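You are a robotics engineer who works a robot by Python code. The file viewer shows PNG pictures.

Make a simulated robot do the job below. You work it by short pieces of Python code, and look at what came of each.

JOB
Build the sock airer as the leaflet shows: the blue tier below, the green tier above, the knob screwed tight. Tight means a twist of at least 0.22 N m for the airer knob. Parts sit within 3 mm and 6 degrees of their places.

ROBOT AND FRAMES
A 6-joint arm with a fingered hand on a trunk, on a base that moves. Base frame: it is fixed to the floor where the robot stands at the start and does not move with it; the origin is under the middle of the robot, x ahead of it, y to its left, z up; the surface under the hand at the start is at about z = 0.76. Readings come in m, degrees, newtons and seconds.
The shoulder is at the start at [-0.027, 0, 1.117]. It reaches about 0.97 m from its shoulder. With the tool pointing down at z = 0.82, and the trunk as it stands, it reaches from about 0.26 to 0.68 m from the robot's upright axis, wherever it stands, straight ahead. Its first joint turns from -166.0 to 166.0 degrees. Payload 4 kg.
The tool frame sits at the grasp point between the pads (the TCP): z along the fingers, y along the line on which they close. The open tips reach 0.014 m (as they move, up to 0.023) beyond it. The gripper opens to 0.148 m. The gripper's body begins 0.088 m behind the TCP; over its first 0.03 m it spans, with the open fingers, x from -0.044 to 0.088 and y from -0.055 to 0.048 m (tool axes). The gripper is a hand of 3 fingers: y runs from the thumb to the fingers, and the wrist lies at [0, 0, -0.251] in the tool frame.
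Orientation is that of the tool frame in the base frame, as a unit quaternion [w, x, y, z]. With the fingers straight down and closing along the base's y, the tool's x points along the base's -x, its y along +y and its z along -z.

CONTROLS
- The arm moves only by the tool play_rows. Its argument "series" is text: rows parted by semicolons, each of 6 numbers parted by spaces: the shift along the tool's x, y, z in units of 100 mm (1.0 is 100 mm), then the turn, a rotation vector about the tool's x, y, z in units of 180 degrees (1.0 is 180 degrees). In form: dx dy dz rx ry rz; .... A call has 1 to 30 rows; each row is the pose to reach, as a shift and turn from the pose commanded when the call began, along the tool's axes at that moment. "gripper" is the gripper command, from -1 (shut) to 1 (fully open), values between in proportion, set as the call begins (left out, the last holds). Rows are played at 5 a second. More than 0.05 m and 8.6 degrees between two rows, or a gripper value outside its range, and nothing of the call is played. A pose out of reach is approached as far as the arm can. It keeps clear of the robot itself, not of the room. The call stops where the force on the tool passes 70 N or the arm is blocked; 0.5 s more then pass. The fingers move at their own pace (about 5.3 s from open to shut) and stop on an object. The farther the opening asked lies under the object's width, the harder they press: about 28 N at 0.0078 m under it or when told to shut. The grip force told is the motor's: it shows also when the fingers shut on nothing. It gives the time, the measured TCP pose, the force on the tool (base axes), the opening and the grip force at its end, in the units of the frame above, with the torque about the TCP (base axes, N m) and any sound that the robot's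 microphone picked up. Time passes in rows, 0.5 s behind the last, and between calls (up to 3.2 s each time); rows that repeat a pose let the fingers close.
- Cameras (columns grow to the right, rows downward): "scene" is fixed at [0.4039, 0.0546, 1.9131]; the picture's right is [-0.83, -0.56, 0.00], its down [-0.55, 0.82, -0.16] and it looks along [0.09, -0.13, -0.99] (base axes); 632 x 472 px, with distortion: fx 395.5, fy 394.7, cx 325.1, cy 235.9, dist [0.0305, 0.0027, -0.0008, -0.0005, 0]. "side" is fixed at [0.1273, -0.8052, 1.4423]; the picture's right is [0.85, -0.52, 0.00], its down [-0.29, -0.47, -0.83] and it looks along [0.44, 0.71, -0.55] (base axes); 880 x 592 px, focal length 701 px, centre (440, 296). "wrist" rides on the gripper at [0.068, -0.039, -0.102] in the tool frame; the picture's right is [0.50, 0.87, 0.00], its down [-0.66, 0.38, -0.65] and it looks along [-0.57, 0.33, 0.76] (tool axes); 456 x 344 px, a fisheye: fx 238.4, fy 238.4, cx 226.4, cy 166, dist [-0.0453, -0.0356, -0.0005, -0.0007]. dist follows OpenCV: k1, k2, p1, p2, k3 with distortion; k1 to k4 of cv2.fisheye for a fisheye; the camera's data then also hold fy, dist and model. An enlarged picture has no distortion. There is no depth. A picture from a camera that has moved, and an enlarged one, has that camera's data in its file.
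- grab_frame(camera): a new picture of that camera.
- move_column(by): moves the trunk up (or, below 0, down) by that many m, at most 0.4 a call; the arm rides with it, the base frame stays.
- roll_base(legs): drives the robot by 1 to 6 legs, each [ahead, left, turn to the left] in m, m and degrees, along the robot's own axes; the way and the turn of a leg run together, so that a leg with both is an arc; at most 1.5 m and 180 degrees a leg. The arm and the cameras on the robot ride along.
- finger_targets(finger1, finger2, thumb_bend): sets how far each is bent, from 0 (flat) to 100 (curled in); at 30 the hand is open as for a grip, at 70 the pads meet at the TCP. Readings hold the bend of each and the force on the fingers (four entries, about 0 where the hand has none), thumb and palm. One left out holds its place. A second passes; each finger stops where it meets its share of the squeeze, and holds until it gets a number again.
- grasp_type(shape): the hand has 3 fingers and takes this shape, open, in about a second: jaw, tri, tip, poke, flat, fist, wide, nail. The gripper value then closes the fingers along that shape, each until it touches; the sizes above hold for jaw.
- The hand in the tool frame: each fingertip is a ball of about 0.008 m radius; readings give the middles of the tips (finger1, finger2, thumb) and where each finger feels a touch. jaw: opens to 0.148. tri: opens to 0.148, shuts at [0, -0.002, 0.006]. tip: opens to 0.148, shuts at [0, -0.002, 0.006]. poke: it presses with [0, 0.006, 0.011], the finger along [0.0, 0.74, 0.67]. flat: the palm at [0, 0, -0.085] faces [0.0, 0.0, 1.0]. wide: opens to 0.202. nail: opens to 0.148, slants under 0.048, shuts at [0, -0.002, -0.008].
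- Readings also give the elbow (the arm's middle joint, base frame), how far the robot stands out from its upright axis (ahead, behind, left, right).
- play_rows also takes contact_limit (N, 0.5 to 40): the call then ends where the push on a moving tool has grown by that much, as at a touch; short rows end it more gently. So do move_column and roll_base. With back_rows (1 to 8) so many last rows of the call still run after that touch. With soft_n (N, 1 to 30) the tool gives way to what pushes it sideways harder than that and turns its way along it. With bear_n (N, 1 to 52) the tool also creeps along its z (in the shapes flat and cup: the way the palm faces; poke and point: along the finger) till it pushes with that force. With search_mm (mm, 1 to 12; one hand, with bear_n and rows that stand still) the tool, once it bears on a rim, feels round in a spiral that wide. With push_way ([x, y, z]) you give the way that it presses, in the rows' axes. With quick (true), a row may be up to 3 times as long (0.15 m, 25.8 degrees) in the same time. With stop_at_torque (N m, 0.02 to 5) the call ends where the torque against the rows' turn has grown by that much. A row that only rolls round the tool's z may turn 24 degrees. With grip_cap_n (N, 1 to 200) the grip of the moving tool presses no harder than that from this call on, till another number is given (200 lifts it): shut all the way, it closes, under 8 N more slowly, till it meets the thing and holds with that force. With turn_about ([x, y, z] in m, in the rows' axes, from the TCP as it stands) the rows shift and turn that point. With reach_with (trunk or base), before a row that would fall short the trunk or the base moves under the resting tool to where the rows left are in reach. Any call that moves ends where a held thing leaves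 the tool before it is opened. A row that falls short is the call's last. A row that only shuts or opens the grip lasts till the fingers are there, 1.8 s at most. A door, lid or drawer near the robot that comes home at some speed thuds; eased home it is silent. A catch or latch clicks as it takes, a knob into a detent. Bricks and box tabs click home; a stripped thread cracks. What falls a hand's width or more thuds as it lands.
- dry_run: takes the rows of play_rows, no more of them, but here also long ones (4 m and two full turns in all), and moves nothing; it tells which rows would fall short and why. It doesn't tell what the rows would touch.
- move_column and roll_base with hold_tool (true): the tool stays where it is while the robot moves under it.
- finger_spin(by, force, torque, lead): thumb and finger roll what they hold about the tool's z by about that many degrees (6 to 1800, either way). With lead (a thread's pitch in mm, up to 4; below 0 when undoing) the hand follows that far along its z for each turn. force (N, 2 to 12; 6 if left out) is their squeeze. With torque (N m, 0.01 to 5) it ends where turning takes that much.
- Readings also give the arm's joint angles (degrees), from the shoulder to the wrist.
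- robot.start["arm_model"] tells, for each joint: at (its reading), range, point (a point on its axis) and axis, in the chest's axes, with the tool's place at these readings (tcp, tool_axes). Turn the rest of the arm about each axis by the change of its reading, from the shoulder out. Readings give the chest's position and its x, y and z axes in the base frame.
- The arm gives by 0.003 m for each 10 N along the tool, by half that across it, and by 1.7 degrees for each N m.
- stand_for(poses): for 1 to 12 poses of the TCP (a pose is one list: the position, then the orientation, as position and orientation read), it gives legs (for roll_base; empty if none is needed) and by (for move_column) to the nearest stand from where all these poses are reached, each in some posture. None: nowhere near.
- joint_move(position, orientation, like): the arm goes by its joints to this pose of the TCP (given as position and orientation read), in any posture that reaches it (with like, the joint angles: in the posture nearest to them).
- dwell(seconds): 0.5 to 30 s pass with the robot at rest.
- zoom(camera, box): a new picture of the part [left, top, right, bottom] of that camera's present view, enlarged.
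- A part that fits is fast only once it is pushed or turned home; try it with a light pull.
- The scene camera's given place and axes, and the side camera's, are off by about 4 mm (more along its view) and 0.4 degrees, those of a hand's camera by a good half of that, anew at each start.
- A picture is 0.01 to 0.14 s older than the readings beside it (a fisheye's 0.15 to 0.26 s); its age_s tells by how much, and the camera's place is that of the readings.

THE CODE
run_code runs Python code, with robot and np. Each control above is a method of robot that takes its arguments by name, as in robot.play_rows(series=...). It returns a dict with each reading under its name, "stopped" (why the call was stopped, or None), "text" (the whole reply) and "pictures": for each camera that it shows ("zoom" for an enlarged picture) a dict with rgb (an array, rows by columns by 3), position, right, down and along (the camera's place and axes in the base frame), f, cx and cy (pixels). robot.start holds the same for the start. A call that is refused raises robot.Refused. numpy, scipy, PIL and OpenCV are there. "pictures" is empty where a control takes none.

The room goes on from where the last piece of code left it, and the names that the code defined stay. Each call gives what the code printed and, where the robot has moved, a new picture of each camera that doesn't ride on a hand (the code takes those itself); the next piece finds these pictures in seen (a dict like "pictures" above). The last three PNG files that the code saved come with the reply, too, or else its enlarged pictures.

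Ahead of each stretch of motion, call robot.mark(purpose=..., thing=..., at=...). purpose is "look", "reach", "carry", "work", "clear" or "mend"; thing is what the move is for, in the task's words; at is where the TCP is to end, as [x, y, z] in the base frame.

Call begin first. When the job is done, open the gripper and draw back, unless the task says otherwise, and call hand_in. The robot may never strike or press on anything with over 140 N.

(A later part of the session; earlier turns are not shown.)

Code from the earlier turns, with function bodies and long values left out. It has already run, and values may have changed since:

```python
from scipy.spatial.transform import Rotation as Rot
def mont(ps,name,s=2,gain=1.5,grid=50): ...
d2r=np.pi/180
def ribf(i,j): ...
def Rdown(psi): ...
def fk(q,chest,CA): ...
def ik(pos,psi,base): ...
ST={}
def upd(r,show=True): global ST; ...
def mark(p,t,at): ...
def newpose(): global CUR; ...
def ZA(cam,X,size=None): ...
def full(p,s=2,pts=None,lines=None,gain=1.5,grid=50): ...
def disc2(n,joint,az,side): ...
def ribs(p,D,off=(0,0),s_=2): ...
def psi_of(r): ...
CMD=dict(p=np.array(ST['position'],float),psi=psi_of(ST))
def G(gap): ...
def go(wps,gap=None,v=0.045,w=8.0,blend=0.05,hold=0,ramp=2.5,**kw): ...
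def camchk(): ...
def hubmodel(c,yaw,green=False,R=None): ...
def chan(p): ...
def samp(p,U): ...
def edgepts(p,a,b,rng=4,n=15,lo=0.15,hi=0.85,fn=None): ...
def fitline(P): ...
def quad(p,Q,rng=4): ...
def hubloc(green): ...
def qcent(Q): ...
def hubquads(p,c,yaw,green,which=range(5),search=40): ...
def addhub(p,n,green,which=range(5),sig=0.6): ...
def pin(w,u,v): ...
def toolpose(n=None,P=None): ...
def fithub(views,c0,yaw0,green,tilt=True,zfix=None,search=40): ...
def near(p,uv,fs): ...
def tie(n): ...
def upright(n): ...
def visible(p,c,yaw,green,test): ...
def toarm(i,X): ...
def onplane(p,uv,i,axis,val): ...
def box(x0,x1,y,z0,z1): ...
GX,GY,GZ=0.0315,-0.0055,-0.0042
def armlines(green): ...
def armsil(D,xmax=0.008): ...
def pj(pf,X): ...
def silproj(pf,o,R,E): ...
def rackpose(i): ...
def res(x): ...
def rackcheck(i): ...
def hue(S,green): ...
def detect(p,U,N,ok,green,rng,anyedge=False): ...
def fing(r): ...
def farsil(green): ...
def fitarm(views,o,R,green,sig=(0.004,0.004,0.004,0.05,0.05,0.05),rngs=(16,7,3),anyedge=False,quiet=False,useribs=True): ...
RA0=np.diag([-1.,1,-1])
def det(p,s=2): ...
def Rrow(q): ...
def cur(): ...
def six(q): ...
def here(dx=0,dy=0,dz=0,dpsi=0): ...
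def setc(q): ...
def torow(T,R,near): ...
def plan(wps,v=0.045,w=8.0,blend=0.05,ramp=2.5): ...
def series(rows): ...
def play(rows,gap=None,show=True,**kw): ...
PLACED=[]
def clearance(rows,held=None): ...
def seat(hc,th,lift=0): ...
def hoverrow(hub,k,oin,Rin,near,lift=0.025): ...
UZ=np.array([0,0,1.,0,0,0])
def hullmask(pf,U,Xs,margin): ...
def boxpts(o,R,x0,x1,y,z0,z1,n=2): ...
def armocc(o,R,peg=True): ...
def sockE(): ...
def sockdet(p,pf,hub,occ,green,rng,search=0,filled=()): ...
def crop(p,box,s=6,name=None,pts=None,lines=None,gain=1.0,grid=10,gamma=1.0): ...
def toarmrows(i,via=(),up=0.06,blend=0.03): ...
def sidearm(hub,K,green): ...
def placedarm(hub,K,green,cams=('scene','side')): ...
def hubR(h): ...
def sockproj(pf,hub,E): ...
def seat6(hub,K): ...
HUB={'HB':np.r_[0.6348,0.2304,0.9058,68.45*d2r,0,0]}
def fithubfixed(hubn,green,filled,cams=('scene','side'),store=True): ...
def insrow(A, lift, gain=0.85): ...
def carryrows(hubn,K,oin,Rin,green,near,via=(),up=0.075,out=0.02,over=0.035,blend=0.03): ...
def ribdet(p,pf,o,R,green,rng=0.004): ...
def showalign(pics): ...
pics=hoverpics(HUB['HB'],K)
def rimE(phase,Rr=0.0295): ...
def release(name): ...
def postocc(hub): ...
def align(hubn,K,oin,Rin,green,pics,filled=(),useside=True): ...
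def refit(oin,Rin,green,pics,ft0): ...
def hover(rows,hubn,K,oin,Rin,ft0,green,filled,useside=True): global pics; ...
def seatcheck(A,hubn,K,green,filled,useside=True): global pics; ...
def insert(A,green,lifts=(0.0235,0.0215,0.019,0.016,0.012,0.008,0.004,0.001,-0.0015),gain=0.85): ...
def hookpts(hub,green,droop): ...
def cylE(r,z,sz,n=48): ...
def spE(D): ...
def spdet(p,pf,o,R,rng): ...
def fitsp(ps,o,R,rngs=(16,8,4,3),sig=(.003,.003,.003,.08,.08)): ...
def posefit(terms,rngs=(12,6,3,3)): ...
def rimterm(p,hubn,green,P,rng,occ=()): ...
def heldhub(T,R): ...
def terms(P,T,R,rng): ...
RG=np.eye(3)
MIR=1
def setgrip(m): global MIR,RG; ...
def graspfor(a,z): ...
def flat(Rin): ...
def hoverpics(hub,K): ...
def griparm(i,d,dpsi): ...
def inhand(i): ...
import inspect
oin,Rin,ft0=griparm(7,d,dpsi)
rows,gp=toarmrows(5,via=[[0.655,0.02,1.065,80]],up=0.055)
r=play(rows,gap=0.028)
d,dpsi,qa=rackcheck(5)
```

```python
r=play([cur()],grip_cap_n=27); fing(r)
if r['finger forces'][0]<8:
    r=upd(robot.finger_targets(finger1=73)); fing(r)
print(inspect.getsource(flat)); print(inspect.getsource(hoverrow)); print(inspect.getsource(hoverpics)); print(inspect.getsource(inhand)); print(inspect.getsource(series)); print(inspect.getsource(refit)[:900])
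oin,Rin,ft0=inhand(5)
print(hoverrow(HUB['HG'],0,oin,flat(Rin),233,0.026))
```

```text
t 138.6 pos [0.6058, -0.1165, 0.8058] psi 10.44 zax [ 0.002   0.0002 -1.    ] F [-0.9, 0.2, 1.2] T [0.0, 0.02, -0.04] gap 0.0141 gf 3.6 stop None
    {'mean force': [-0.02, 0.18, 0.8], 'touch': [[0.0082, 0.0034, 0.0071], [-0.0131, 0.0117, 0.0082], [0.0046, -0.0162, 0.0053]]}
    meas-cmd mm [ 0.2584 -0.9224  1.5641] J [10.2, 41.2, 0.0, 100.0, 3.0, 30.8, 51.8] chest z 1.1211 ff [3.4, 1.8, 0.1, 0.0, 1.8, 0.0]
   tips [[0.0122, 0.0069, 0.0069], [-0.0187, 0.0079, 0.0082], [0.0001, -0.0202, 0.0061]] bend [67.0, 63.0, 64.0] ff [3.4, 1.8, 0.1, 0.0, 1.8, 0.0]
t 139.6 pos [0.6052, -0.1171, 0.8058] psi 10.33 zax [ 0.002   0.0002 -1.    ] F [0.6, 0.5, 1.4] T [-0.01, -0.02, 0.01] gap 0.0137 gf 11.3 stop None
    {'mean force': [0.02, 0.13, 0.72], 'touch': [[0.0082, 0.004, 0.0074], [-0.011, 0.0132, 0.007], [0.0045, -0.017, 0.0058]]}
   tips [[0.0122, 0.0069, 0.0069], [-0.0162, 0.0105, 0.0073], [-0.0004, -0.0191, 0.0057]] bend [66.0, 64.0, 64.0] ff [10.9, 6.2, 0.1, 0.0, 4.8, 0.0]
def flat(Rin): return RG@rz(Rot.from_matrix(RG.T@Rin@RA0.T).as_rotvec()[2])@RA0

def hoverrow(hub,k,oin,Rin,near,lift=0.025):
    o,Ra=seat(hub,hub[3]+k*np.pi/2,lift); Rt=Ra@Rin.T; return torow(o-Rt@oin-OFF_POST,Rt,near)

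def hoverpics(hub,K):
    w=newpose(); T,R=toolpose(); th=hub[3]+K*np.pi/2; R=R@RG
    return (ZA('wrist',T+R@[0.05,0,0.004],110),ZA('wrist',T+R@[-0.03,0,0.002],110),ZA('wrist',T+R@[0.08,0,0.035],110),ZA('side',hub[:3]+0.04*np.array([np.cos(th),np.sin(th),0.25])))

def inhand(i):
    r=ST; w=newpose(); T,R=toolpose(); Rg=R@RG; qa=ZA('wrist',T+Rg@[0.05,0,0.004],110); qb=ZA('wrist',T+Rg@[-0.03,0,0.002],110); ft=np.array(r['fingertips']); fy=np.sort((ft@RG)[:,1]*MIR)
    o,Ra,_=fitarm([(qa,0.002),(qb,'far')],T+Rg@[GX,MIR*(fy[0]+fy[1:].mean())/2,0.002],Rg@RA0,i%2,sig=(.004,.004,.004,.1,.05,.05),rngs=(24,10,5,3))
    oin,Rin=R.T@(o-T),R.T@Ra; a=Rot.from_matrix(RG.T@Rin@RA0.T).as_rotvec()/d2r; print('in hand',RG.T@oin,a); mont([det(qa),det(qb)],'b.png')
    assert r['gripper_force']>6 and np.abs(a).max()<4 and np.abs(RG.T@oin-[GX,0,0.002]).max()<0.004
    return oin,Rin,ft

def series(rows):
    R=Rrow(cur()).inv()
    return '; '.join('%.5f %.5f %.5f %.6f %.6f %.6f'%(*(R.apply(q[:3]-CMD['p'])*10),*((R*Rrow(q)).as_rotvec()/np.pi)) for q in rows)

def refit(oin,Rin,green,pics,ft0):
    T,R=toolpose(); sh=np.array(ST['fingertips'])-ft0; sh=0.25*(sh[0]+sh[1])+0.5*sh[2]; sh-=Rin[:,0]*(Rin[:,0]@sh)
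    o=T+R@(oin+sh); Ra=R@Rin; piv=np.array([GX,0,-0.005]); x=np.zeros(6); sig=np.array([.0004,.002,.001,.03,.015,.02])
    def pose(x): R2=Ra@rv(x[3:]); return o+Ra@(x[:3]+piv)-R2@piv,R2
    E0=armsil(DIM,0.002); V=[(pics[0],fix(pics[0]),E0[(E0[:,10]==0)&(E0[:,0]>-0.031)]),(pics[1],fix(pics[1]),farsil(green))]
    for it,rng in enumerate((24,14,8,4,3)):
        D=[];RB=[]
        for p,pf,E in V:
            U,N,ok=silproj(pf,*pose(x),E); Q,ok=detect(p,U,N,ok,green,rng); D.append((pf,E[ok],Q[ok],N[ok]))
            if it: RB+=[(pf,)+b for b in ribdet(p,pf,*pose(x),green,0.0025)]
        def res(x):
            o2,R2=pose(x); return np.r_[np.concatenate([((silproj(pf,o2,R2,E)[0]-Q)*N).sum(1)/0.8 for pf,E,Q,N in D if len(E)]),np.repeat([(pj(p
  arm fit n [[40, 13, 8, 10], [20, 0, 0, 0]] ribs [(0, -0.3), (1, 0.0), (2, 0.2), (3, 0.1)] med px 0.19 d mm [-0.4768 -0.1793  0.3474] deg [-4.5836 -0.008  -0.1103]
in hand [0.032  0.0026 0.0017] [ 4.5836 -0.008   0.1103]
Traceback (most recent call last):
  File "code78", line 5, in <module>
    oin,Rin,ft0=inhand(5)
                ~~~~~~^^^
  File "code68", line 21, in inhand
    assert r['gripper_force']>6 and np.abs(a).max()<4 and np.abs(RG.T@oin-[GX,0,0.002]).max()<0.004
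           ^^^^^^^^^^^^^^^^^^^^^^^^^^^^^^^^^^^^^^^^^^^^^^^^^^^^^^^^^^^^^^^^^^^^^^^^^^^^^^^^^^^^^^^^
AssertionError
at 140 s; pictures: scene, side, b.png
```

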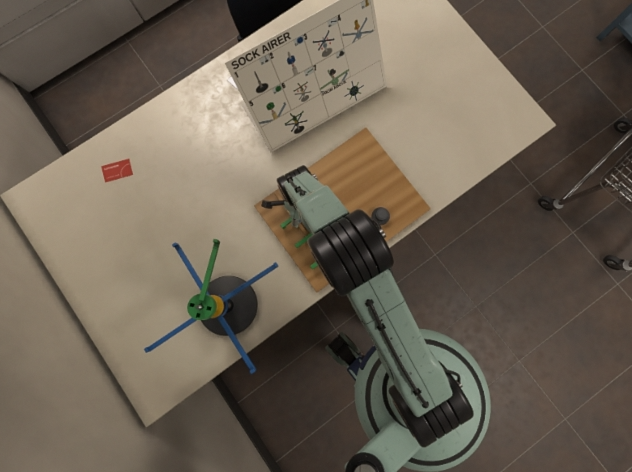

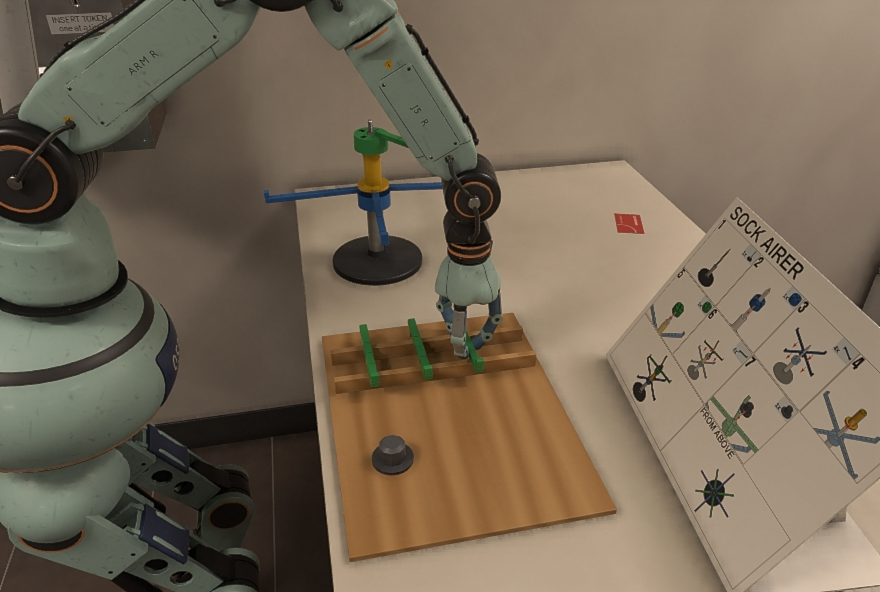

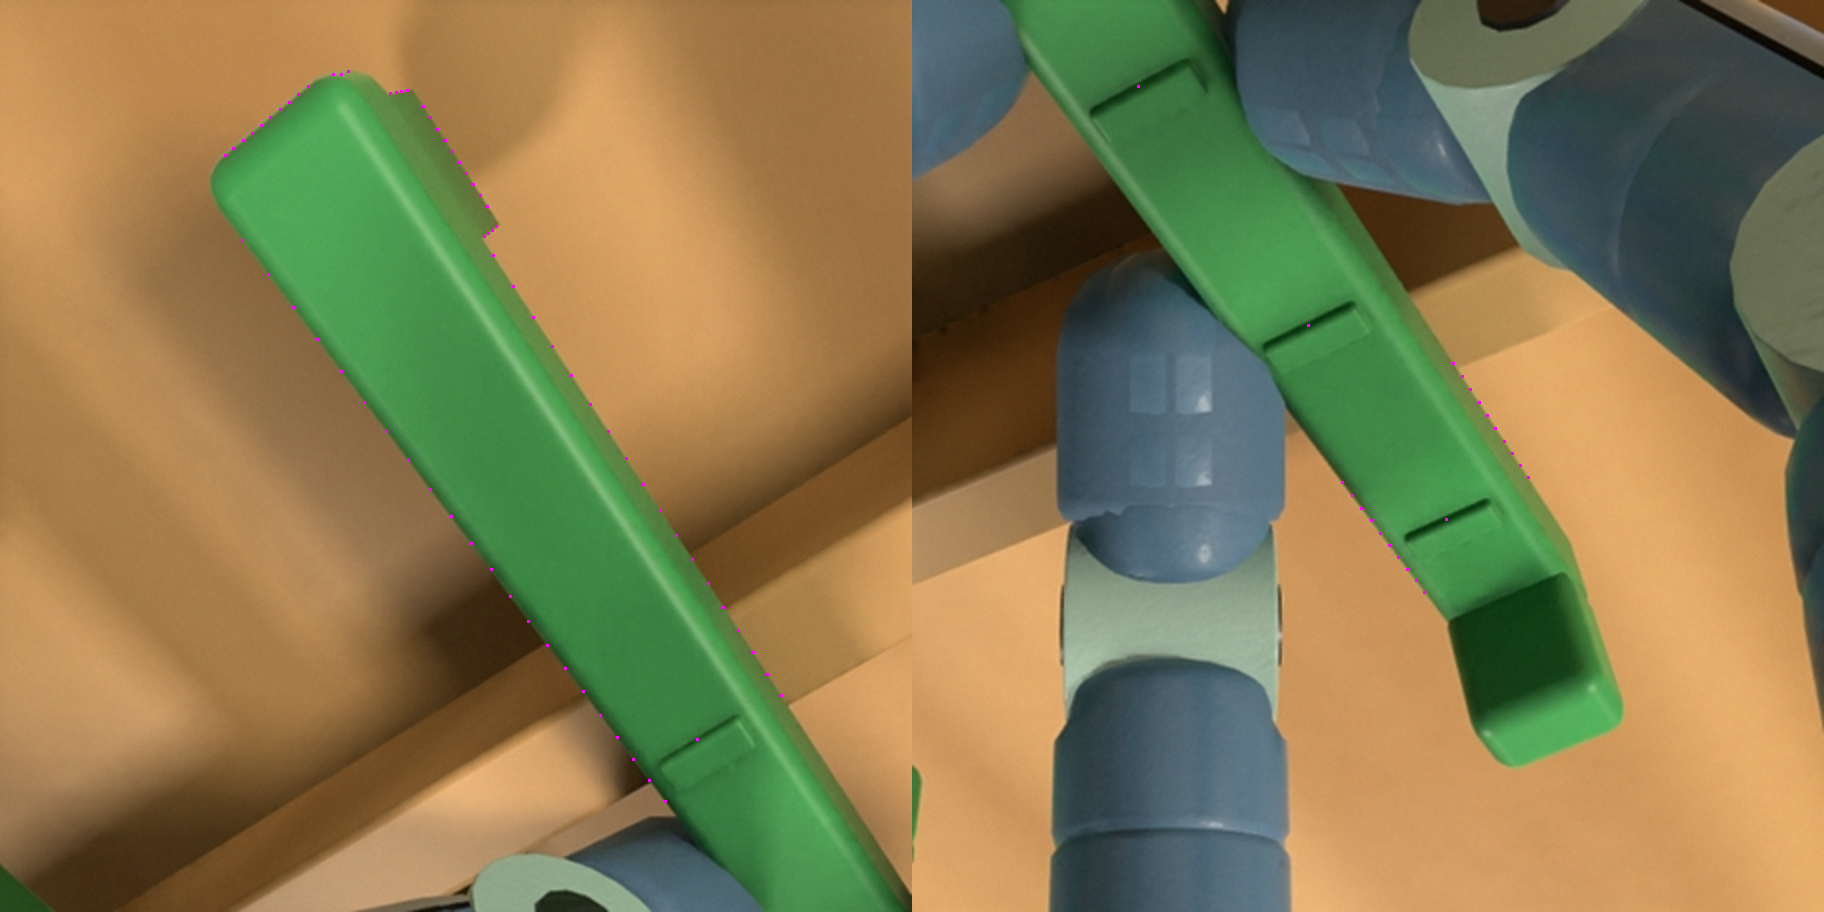

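```python
def inhand(i):
    r=ST; w=newpose(); T,R=toolpose(); Rg=R@RG; qa=ZA('wrist',T+Rg@[0.05,0,0.004],110); qb=ZA('wrist',T+Rg@[-0.03,0,0.002],110); ft=np.array(r['fingertips']); fy=np.sort((ft@RG)[:,1]*MIR)
    o,Ra,_=fitarm([(qa,0.002),(qb,'far')],T+Rg@[GX,MIR*(fy[0]+fy[1:].mean())/2,0.002],Rg@RA0,i%2,sig=(.004,.004,.004,.1,.05,.05),rngs=(24,10,5,3))
    oin,Rin=R.T@(o-T),R.T@Ra; a=Rot.from_matrix(RG.T@Rin@RA0.T).as_rotvec()/d2r; print('in hand',RG.T@oin,a); mont([det(qa),det(qb)],'b.png')
    assert r['gripper_force']>6 and np.abs(a[1:]).max()<4 and abs(a[0])<9 and np.abs(RG.T@oin-[GX,0,0.002]).max()<0.004
    return oin,Rin,ft
oin,Rin,ft0=inhand(5)
h=HUB['HG']; hv=hoverrow(h,0,oin,Rin,233,0.027); print(hv)
u=np.array([np.cos(h[3]),np.sin(h[3]),0,0,0,0])
rows=plan([here(dz=0.09),[0.575,0.02,1.06,105],[0.565,0.2,1.115,185],hv+0.01*u+0.045*UZ,hv],v=0.045,w=10.5,blend=[0.03,0.08,0.08,0.03])
print(len(rows)); print(rows); clearance(rows,(oin,Rin,1))
print(robot.dry_run(series=series(rows))['text'][:400])
```

```text
arm fit n [[40, 13, 8, 10], [20, 0, 0, 0]] ribs [(0, -0.3), (1, 0.0), (2, 0.2), (3, 0.1)] med px 0.19 d mm [-0.477  -0.1795  0.3498] deg [-4.5844 -0.0002 -0.1134]
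in hand [0.032  0.0026 0.0017] [ 4.5844 -0.0002  0.1134]
[  0.6014   0.3167   1.0506 233.0382  -2.296    3.968 ]
27
[[  0.6055  -0.1156   0.8188  10.1315   0.       0.    ]
 [  0.6055  -0.1156   0.848   10.1315   0.       0.    ]
 [  0.6046  -0.1113   0.8912  13.1209   0.       0.    ]
 [  0.6013  -0.0967   0.9173  23.3115   0.       0.    ]
 [  0.598   -0.0822   0.9351  33.5153   0.       0.    ]
 [  0.5947  -0.0676   0.9529  43.719    0.       0.    ]
 [  0.5914  -0.053    0.9708  53.9227   0.       0.    ]
 [  0.5882  -0.0384   0.9886  64.1265   0.       0.    ]
 [  0.5849  -0.0237   1.0063  74.3302   0.       0.    ]
 [  0.5819  -0.008    1.0227  84.5339   0.       0.    ]
 [  0.5792   0.0089   1.0375  94.7376   0.       0.    ]
 [  0.5767   0.027    1.0508 104.9414   0.       0.    ]
 [  0.5746   0.0463   1.0624 115.1451   0.       0.    ]
 [  0.5727   0.0669   1.0725 125.3488   0.       0.    ]
 [  0.5712   0.0888   1.0809 135.5525   0.       0.    ]
 [  0.5699   0.1117   1.088  145.7563   0.       0.    ]
 [  0.5687   0.1347   1.0949 155.96    -0.0065   0.0113]
 [  0.5684   0.1581   1.1006 166.163   -0.0615   0.1062]
 [  0.5691   0.182    1.1049 176.3639  -0.1804   0.3117]
 [  0.5711   0.2064   1.1075 186.5602  -0.3743   0.6469]
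 [  0.5746   0.2315   1.1081 196.748   -0.6578   1.1369]
 [  0.5799   0.2575   1.1061 206.9213  -1.0509   1.8161]
 [  0.5867   0.2841   1.1021 217.0794  -1.5332   2.6498]
 [  0.5937   0.3103   1.0963 227.237   -2.0187   3.4888]
 [  0.5992   0.3216   1.075  233.0173  -2.295    3.9662]
 [  0.6008   0.3179   1.0567 233.0382  -2.296    3.968 ]
 [  0.6014   0.3167   1.0506 233.0382  -2.296    3.968 ]]
room mm (hand, bar): {'post': (np.float64(55.4), np.float64(9.9)), 'hub': (np.float64(46.8), np.float64(8.4)), 'arm-21': (np.float64(144.1), np.float64(109.4)), 'arm158': (np.float64(129.8), np.float64(104.4)), 'arm68': (np.float64(123.8), np.float64(104.4)), 'arm248': (np.float64(87.3), np.float64(36.2)), 'arm293': (np.float64(79.8), np.float64(30.2))}
would fall short: row 21, 22, 23, 24, 25, 26, 27 (row 21: joint 6 at its end (1 is at the shoulder); short by 0.009 m and 100.0 degrees; another posture of the arm reaches the last pose; with reach_with the robot looks for a place from which the rows are in reach)
fingertips at the last pose, as now bent (base frame): [[0.588, 0.31, 1.045], [0.603, 0.334, 1.043], [0.616, 0.304, 1.044]]
at 140 s; pictures: scene, side, b.png
```

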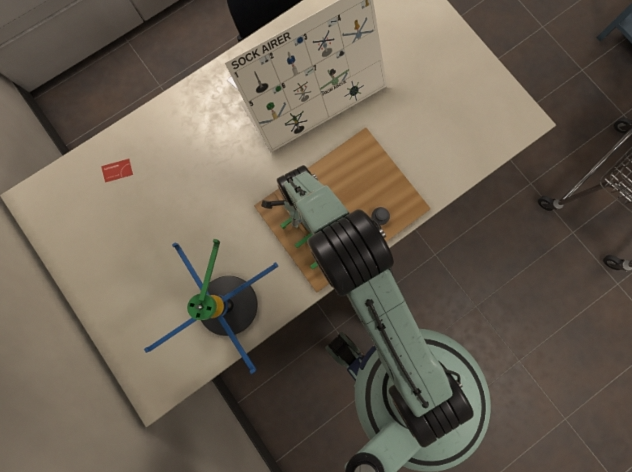

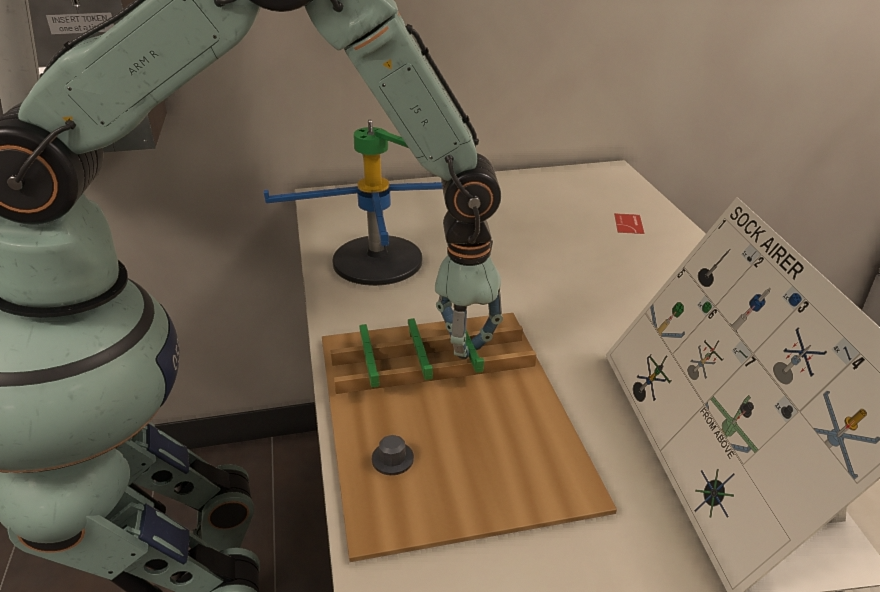

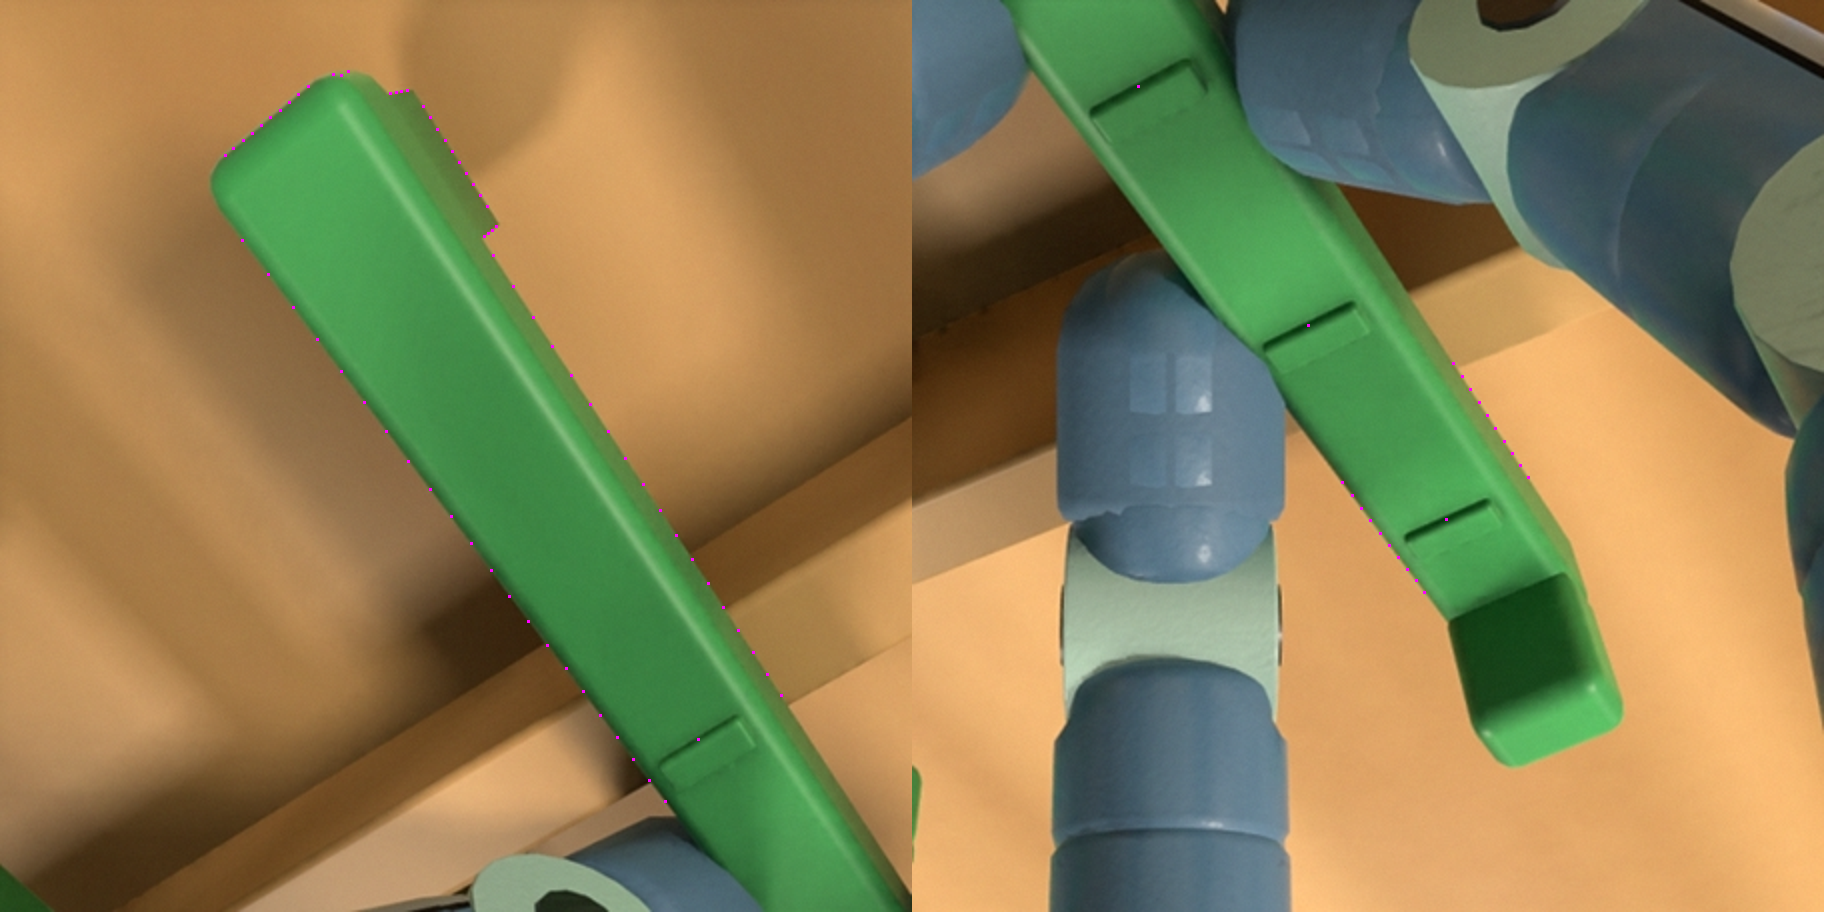

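```python
def series(rows):
    R=Rrow(cur()).inv(); prev=np.zeros(3); out=[]
    for q in rows:
        v=(R*Rrow(q)).as_rotvec(); n=np.linalg.norm(v)
        if n>1e-9: v=min([v/n*(n+2*np.pi*k) for k in (-1,0,1)],key=lambda c:np.linalg.norm(c-prev))
        prev=v; out.append('%.5f %.5f %.5f %.6f %.6f %.6f'%(*(R.apply(q[:3]-CMD['p'])*10),*(v/np.pi)))
    return '; '.join(out)
print(series(rows).replace('; ','\n')[-500:])
print(robot.dry_run(series=series(rows))['text'][:400])
```

```text
0636 -0.866841
0.16469 -2.99314 -3.00710 0.002337 0.001757 -0.923509
0.22713 -3.23029 -3.03294 0.005433 0.003374 -0.980139
0.30556 -3.47144 -3.03827 0.010630 0.005357 -1.036688
0.40350 -3.71739 -3.01851 0.018805 0.007468 -1.093073
0.51735 -3.96718 -2.97826 0.030266 0.009012 -1.149222
0.63259 -4.21345 -2.92043 0.043836 0.008920 -1.205180
0.70700 -4.31467 -2.70792 0.052570 0.007962 -1.236912
0.71624 -4.27553 -2.52488 0.052603 0.007957 -1.237027
0.71924 -4.26232 -2.46389 0.052603 0.007957 -1.237027
every row is in reach
fingertips at the last pose, as now bent (base frame): [[0.588, 0.31, 1.045], [0.603, 0.334, 1.043], [0.616, 0.304, 1.044]]
at 140 s; pictures: scene, side
```

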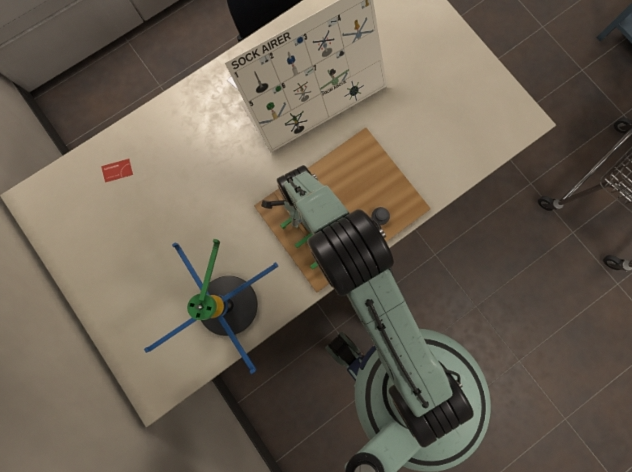

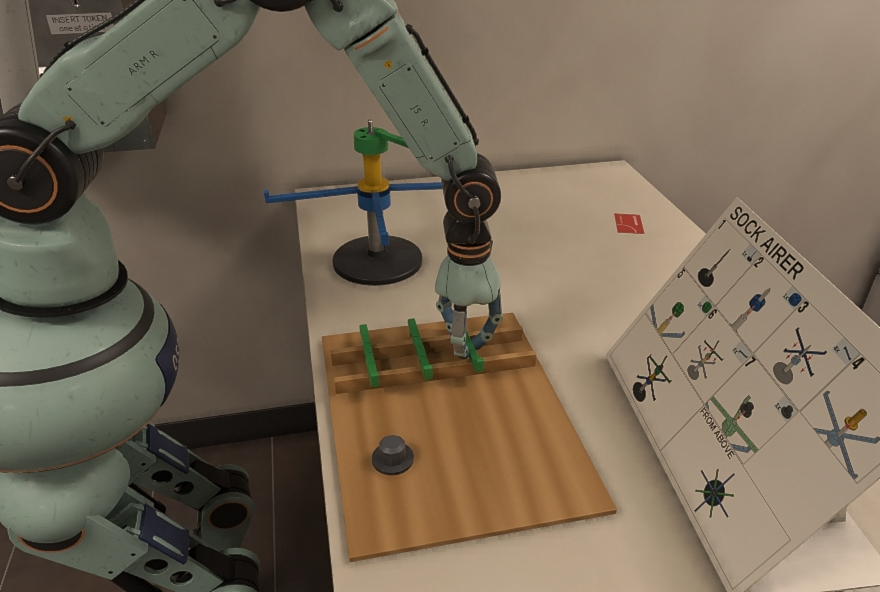

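```python
def showalign(pics):
    q=pics[3]; c=np.mean(q['_lines'][0],0).astype(int)
    b0,b2=((130,0,456,456),(30,0,400,330)) if MIR==1 else ((0,0,326,456),(56,0,426,330))
    mont([crop(pics[0],b0,2,pts=pics[0]['_det'],gain=1.8,grid=0),crop(pics[2],b2,2,pts=pics[2]['_det'],lines=pics[2]['_lines'],gain=1.8,grid=0),crop(q,(c[0]-100,c[1]-130,c[0]+100,c[1]+90),3,pts=q['_det'],lines=q['_lines'][:5],gain=1.8,grid=0)],'a.png')
def hover(rows,hubn,K,oin,Rin,ft0,green,filled,useside=True,**kw):
    global pics
    mark('carry','green arm' if green else 'blue arm',rows[-1,:3]-[0,0,0.026])
    r=play(rows,**kw); assert not r['stopped']; r=upd(robot.dwell(seconds=0.5),False); fing(r)
    pics=hoverpics(HUB[hubn],K); oi,Ri=refit(oin,Rin,green,pics,ft0); A=align(hubn,K,oi,Ri,green,pics,filled,useside); showalign(pics); return A
rows=plan([here(dz=0.09),[0.575,0.02,1.07,105],[0.565,0.2,1.12,187],hv+0.01*u+0.05*UZ,hv],v=0.045,w=9.8,blend=[0.03,0.08,0.08,0.03])
print(len(rows)); clearance(rows,(oin,Rin,1)); t=robot.dry_run(series=series(rows))['text']; print(t[:100]); assert t.startswith('every')
A=hover(rows,'HG',0,oin,Rin,ft0,1,[2],True,quick=True)
```

```text
28
room mm (hand, bar): {'post': (np.float64(55.4), np.float64(9.9)), 'hub': (np.float64(46.8), np.float64(8.4)), 'arm-21': (np.float64(144.1), np.float64(109.4)), 'arm158': (np.float64(129.8), np.float64(104.4)), 'arm68': (np.float64(123.8), np.float64(104.4)), 'arm248': (np.float64(90.1), np.float64(38.1)), 'arm293': (np.float64(79.8), np.float64(30.2))}
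every row is in reach
fingertips at the last pose, as now bent (base frame): [[0.588, 0.31, 1.045], 
t 145.7 pos [0.6018, 0.3161, 1.051] psi -126.89 zax [-0.0751 -0.0285 -0.9968] F [-0.1, 0.2, -0.9] T [-0.02, 0.02, 0.01] gap 0.0137 gf 10.4 stop None
    {'touch': [[0.0079, 0.0037, 0.0068], [-0.0096, 0.0138, 0.0069], [0.0051, -0.0172, 0.0068]]}
    meas-cmd mm [ 0.4334 -0.56    0.3747] J [-41.5, 21.4, 0.0, 90.8, -5.4, 66.4, -114.5] chest z 1.1211 ff [10.8, 5.5, 0.1, 0.1, 5.2, 0.1]
   tips [[0.0123, 0.0055, 0.0075], [-0.0153, 0.0111, 0.007], [-0.0004, -0.0191, 0.0057]] bend [66.0, 64.0, 64.0] ff [10.8, 5.7, 0.0, 0.0, 5.3, 0.0]
  bar [28, 20] [0, 1, 2, 3] [ 1.115   0.4949 -2.5992] [ 3.9607 -0.2122  3.443 ]
  roll peaks [(1.0, 36), (4.2, 8)]
  n/med [(57, 0.18), (20, 0.13), (74, 0.09), (40, 0.11), (74, 0.09), (109, 0.1), (96, 0.1), (16, 0.37)] hand-cmd mm [ 0.7116 -1.4702 -0.7513] hub d [-0.1135 -0.0814  0.0244] [112.9587   2.1502   0.9665] slip [-1.4509  0.5367  1.7206] [-0.5508  0.0872 -0.049 ]
  peg off (radial, across, up) mm [ 0.1482 -3.6884 24.0714] roll pitch yaw [0.3327 2.2053 3.4496]
at 146 s; pictures: scene, side, a.png
```

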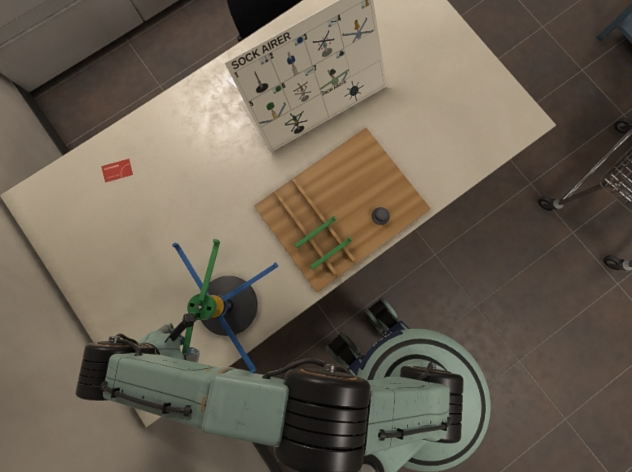

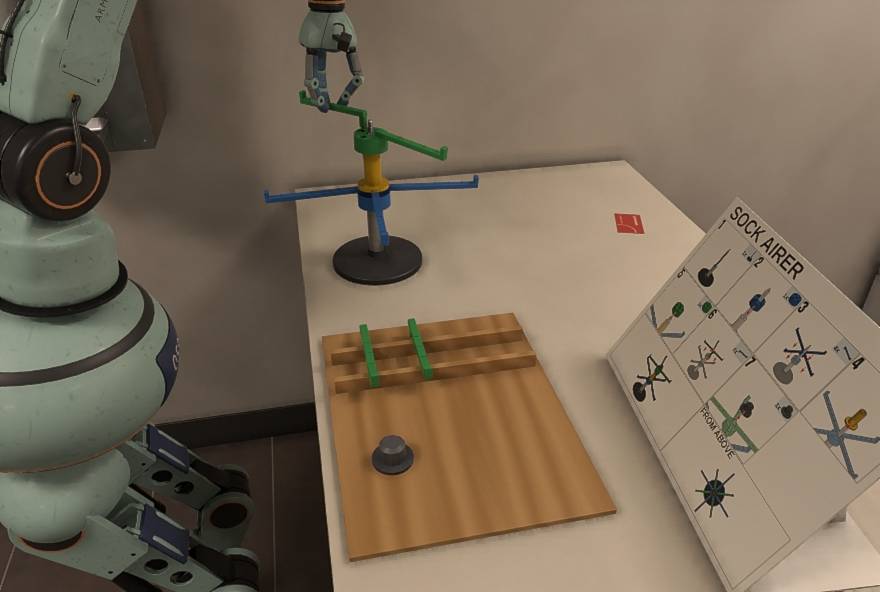

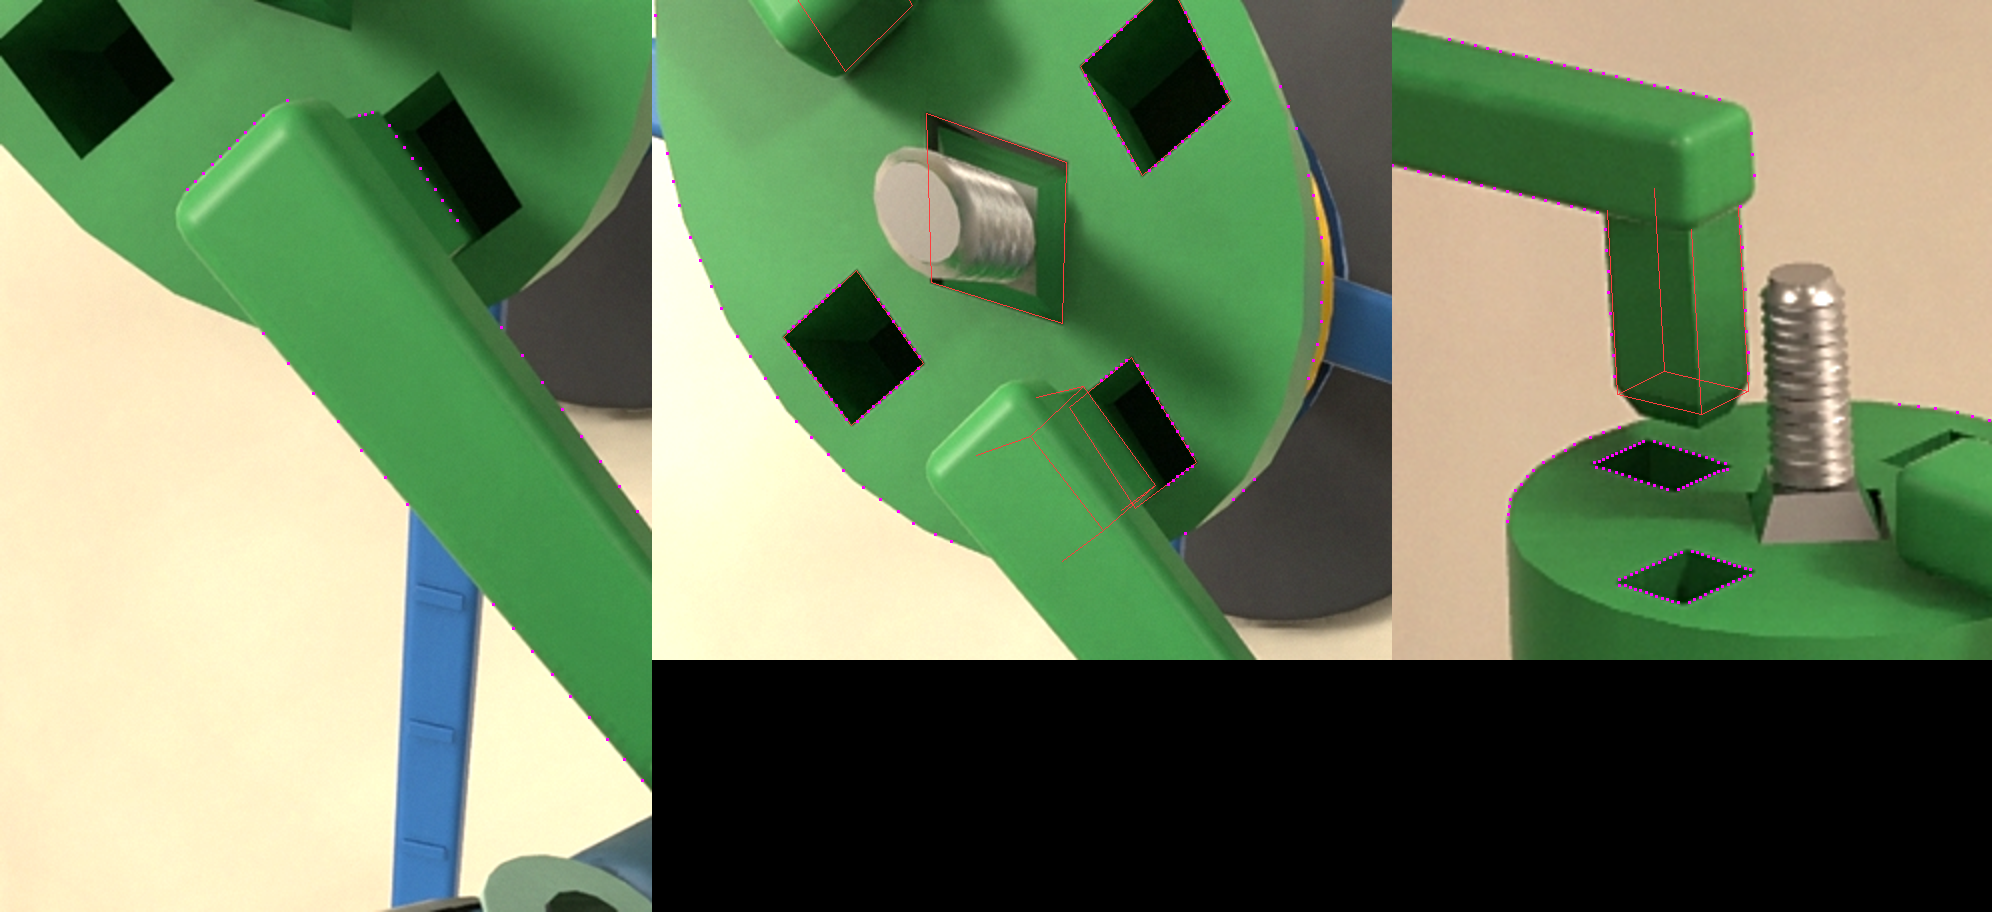

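```python
e1=A['e'].copy()
pics=hoverpics(HUB['HG'],0); A=align('HG',0,A['oi'],A['Ri'],1,pics,[2],True)
assert np.abs(A['e']-e1).max()<0.0007
r=insert(A,1,lifts=(0.0235,0.022,0.0195,0.016,0.012,0.008,0.004,0.001,-0.002))
upd(robot.dwell(seconds=0.5),False)
A2=seatcheck(A,'HG',0,1,[2],True)
```

```text
n/med [(57, 0.19), (20, 0.12), (74, 0.11), (40, 0.13), (74, 0.09), (109, 0.1), (96, 0.09), (16, 0.48)] hand-cmd mm [ 0.6987 -1.4739 -0.7296] hub d [-0.1169 -0.0906  0.0324] [112.9674   2.1541   0.9581] slip [-0.0059 -0.0051 -0.018 ] [ 0.0214 -0.0229  0.0092]
  peg off (radial, across, up) mm [ 0.1551 -3.6962 24.0467] roll pitch yaw [0.3738 2.1905 3.455 ]
[ 0.0011 -0.0009  0.0018 -3.3926 -1.5479 -1.0471]
room mm (hand, bar): {'post': (np.float64(45.0), np.float64(7.0)), 'hub': (np.float64(32.5), np.float64(-5.0)), 'arm-21': (np.float64(122.6), np.float64(83.9)), 'arm158': (np.float64(105.9), np.float64(77.5)), 'arm68': (np.float64(99.0), np.float64(77.5)), 'arm248': (np.float64(125.3), np.float64(83.8)), 'arm293': (np.float64(68.7), np.float64(27.4))}
t 148.3 pos [0.6014, 0.3154, 1.0249] psi -130.35 zax [-0.0681 -0.0337 -0.9971] F [0.5, -0.6, -0.3] T [0.01, 0.0, -0.01] gap 0.0137 gf 10.5 stop None
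    {'touch': [[0.0082, 0.0042, 0.0071], [-0.0101, 0.0142, 0.0071], [0.0052, -0.0171, 0.0064]]}
    meas-cmd mm [-0.4241 -1.7344  0.953 ] J [-41.4, 23.0, 0.0, 92.9, -6.0, 62.6, -110.4] chest z 1.1211 ff [10.9, 5.7, 0.0, 0.1, 5.3, 0.1]
  n/med [(37, 0.14), (20, 0.08), (49, 0.06), (43, 0.08), (61, 0.07), (74, 0.12), (3, 0.24), (16, 0.52)] hand-cmd mm [ 0.2397 -1.8346  0.485 ] hub d [-0.3849 -0.1005 -0.3349] [112.9471   0.7015   0.3359] slip [ 0.1116  0.0578 -0.0983] [0.5242 0.2458 0.2239]
  peg off (radial, across, up) mm [-0.5068  0.3248  0.3965] roll pitch yaw [0.6474 1.3905 0.2477]
at 149 s; pictures: scene, side, a.png
```

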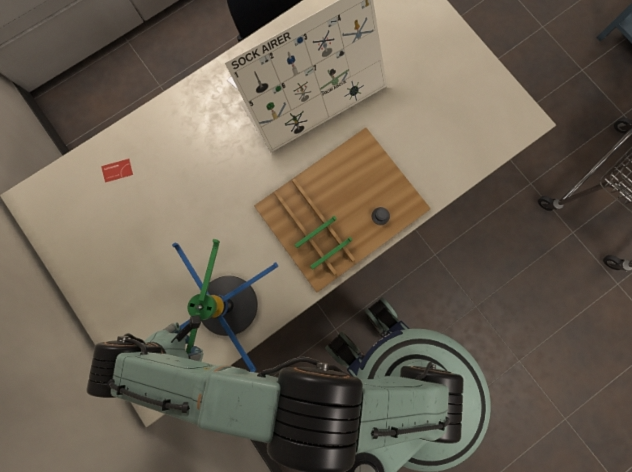

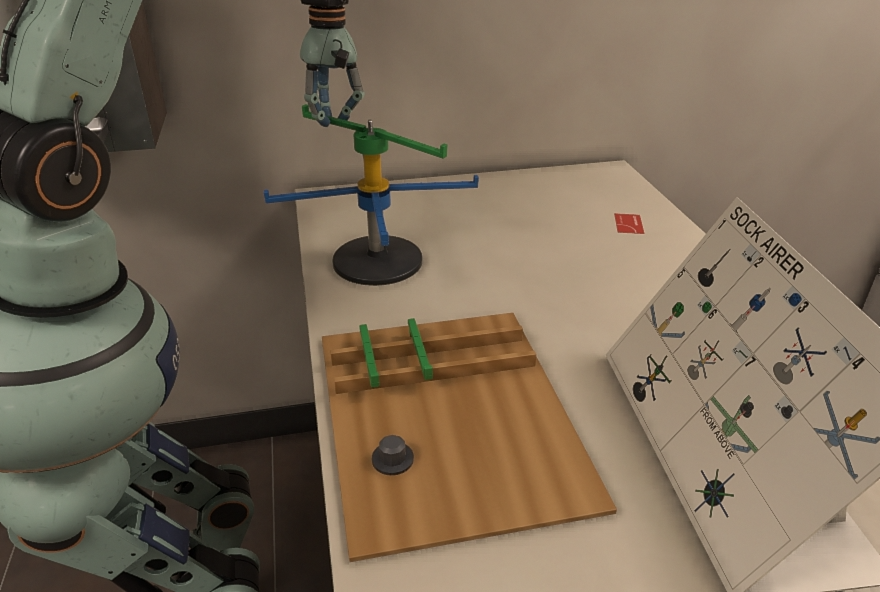

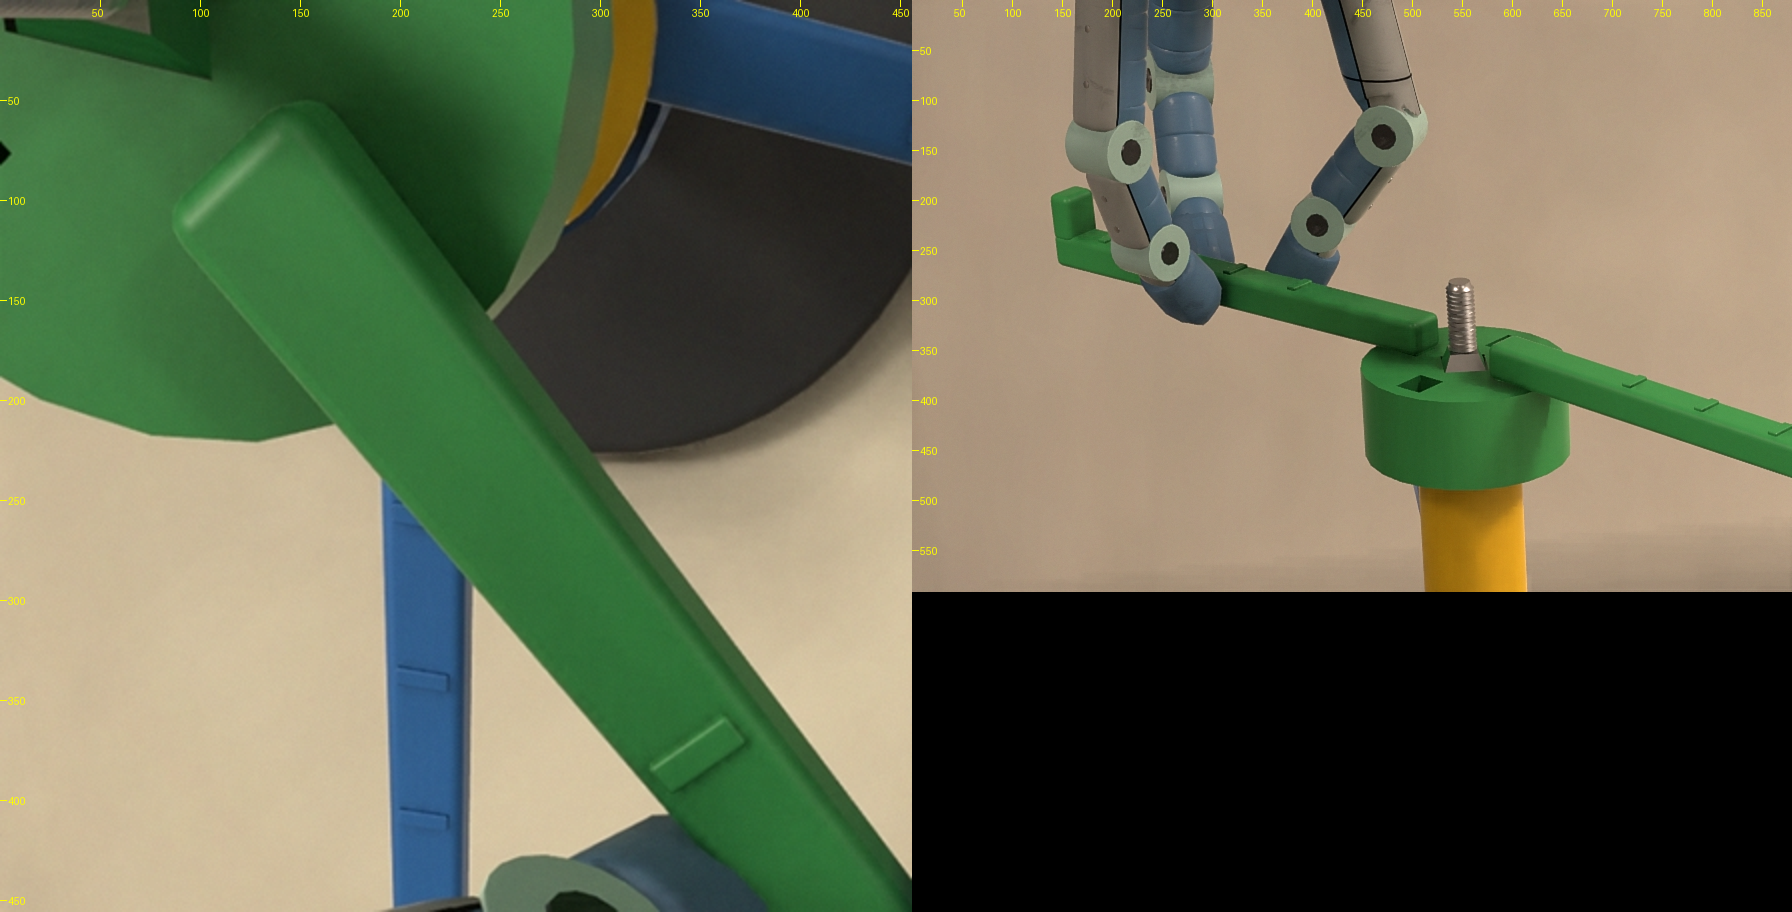

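```python
mark('clear','green arm',CMD['p']+[0,0,0.05]); r=upd(robot.finger_targets(finger1=59,finger2=54,thumb_bend=55)); fing(r)
assert max(r['finger forces'])<0.6
setgrip(1)
rows,gp=toarmrows(3,via=[[0.55,0.1,1.075,140]],up=0.065,blend=0.035)
PLACED.append((113.0,1.022,0.15))
print(rows)
print(robot.dry_run(series=series(rows))['text'][:200])
```

```text
t 149.9 pos [0.6014, 0.3154, 1.0252] psi -130.35 zax [-0.0681 -0.0337 -0.9971] F [-0.2, 0.6, 0.0] T [-0.01, 0.01, -0.03] gap 0.0408 gf 0.1 stop None
    {'mean force': [0.36, -0.3, 0.04]}
   tips [[0.0252, 0.0141, 0.006], [-0.031, 0.0188, 0.0067], [0.0002, -0.0359, 0.006]] bend [59.0, 54.0, 55.0] ff [0.1, 0.1, 0.0, 0.0, 0.0, 0.0]
25
room mm (hand, bar): {'post': (np.float64(42.8), None), 'hub': (np.float64(32.5), None), 'arm-21': (np.float64(122.6), None), 'arm158': (np.float64(105.9), None), 'arm68': (np.float64(99.0), None), 'arm248': (np.float64(40.5), None), 'arm293': (np.float64(60.6), None)}
[[  0.6018   0.3171   1.0385 229.5563  -1.7164   3.9419]
 [  0.6015   0.3159   1.0676 229.0328  -1.7063   3.9188]
 [  0.5972   0.2976   1.0858 221.4905  -1.5618   3.5869]
 [  0.5927   0.2787   1.0865 213.7119  -1.4127   3.2445]
 [  0.5882   0.2599   1.0853 205.9332  -1.2636   2.9021]
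 [  0.5837   0.241    1.0841 198.1545  -1.1145   2.5597]
 [  0.5792   0.2221   1.0828 190.3758  -0.9655   2.2173]
 [  0.5746   0.2033   1.0816 182.5972  -0.8164   1.8749]
 [  0.5701   0.1844   1.0804 174.8185  -0.6673   1.5326]
 [  0.5656   0.1656   1.0792 167.0398  -0.5182   1.1902]
 [  0.5611   0.1467   1.078  159.2611  -0.3691   0.8478]
 [  0.5567   0.1278   1.0766 151.4823  -0.2215   0.5088]
 [  0.5528   0.1085   1.0718 143.7009  -0.0975   0.2239]
 [  0.5501   0.0883   1.0609 135.916   -0.0165   0.0379]
 [  0.5489   0.0669   1.0408 128.1286   0.       0.    ]
 [  0.5482   0.0453   1.0184 120.341    0.       0.    ]
 [  0.5475   0.0236   0.996  112.5533   0.       0.    ]
 [  0.5468   0.0019   0.9736 104.7657   0.       0.    ]
 [  0.5461  -0.0198   0.9512  96.9781   0.       0.    ]
 [  0.5454  -0.0415   0.9288  89.1905   0.       0.    ]
 [  0.5447  -0.0632   0.9064  81.4028   0.       0.    ]
 [  0.544   -0.0849   0.8806  73.6152   0.       0.    ]
 [  0.5437  -0.0943   0.8513  70.2216   0.       0.    ]
 [  0.5437  -0.0943   0.8325  70.2137   0.       0.    ]
 [  0.5437  -0.0943   0.8262  70.2137   0.       0.    ]]
every row is in reach
fingertips at the last pose, as now bent (base frame): [[0.566, -0.077, 0.821], [0.552, -0.132, 0.821], [0.511, -0.083, 0.821]]
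at 150 s; pictures: scene, side
```

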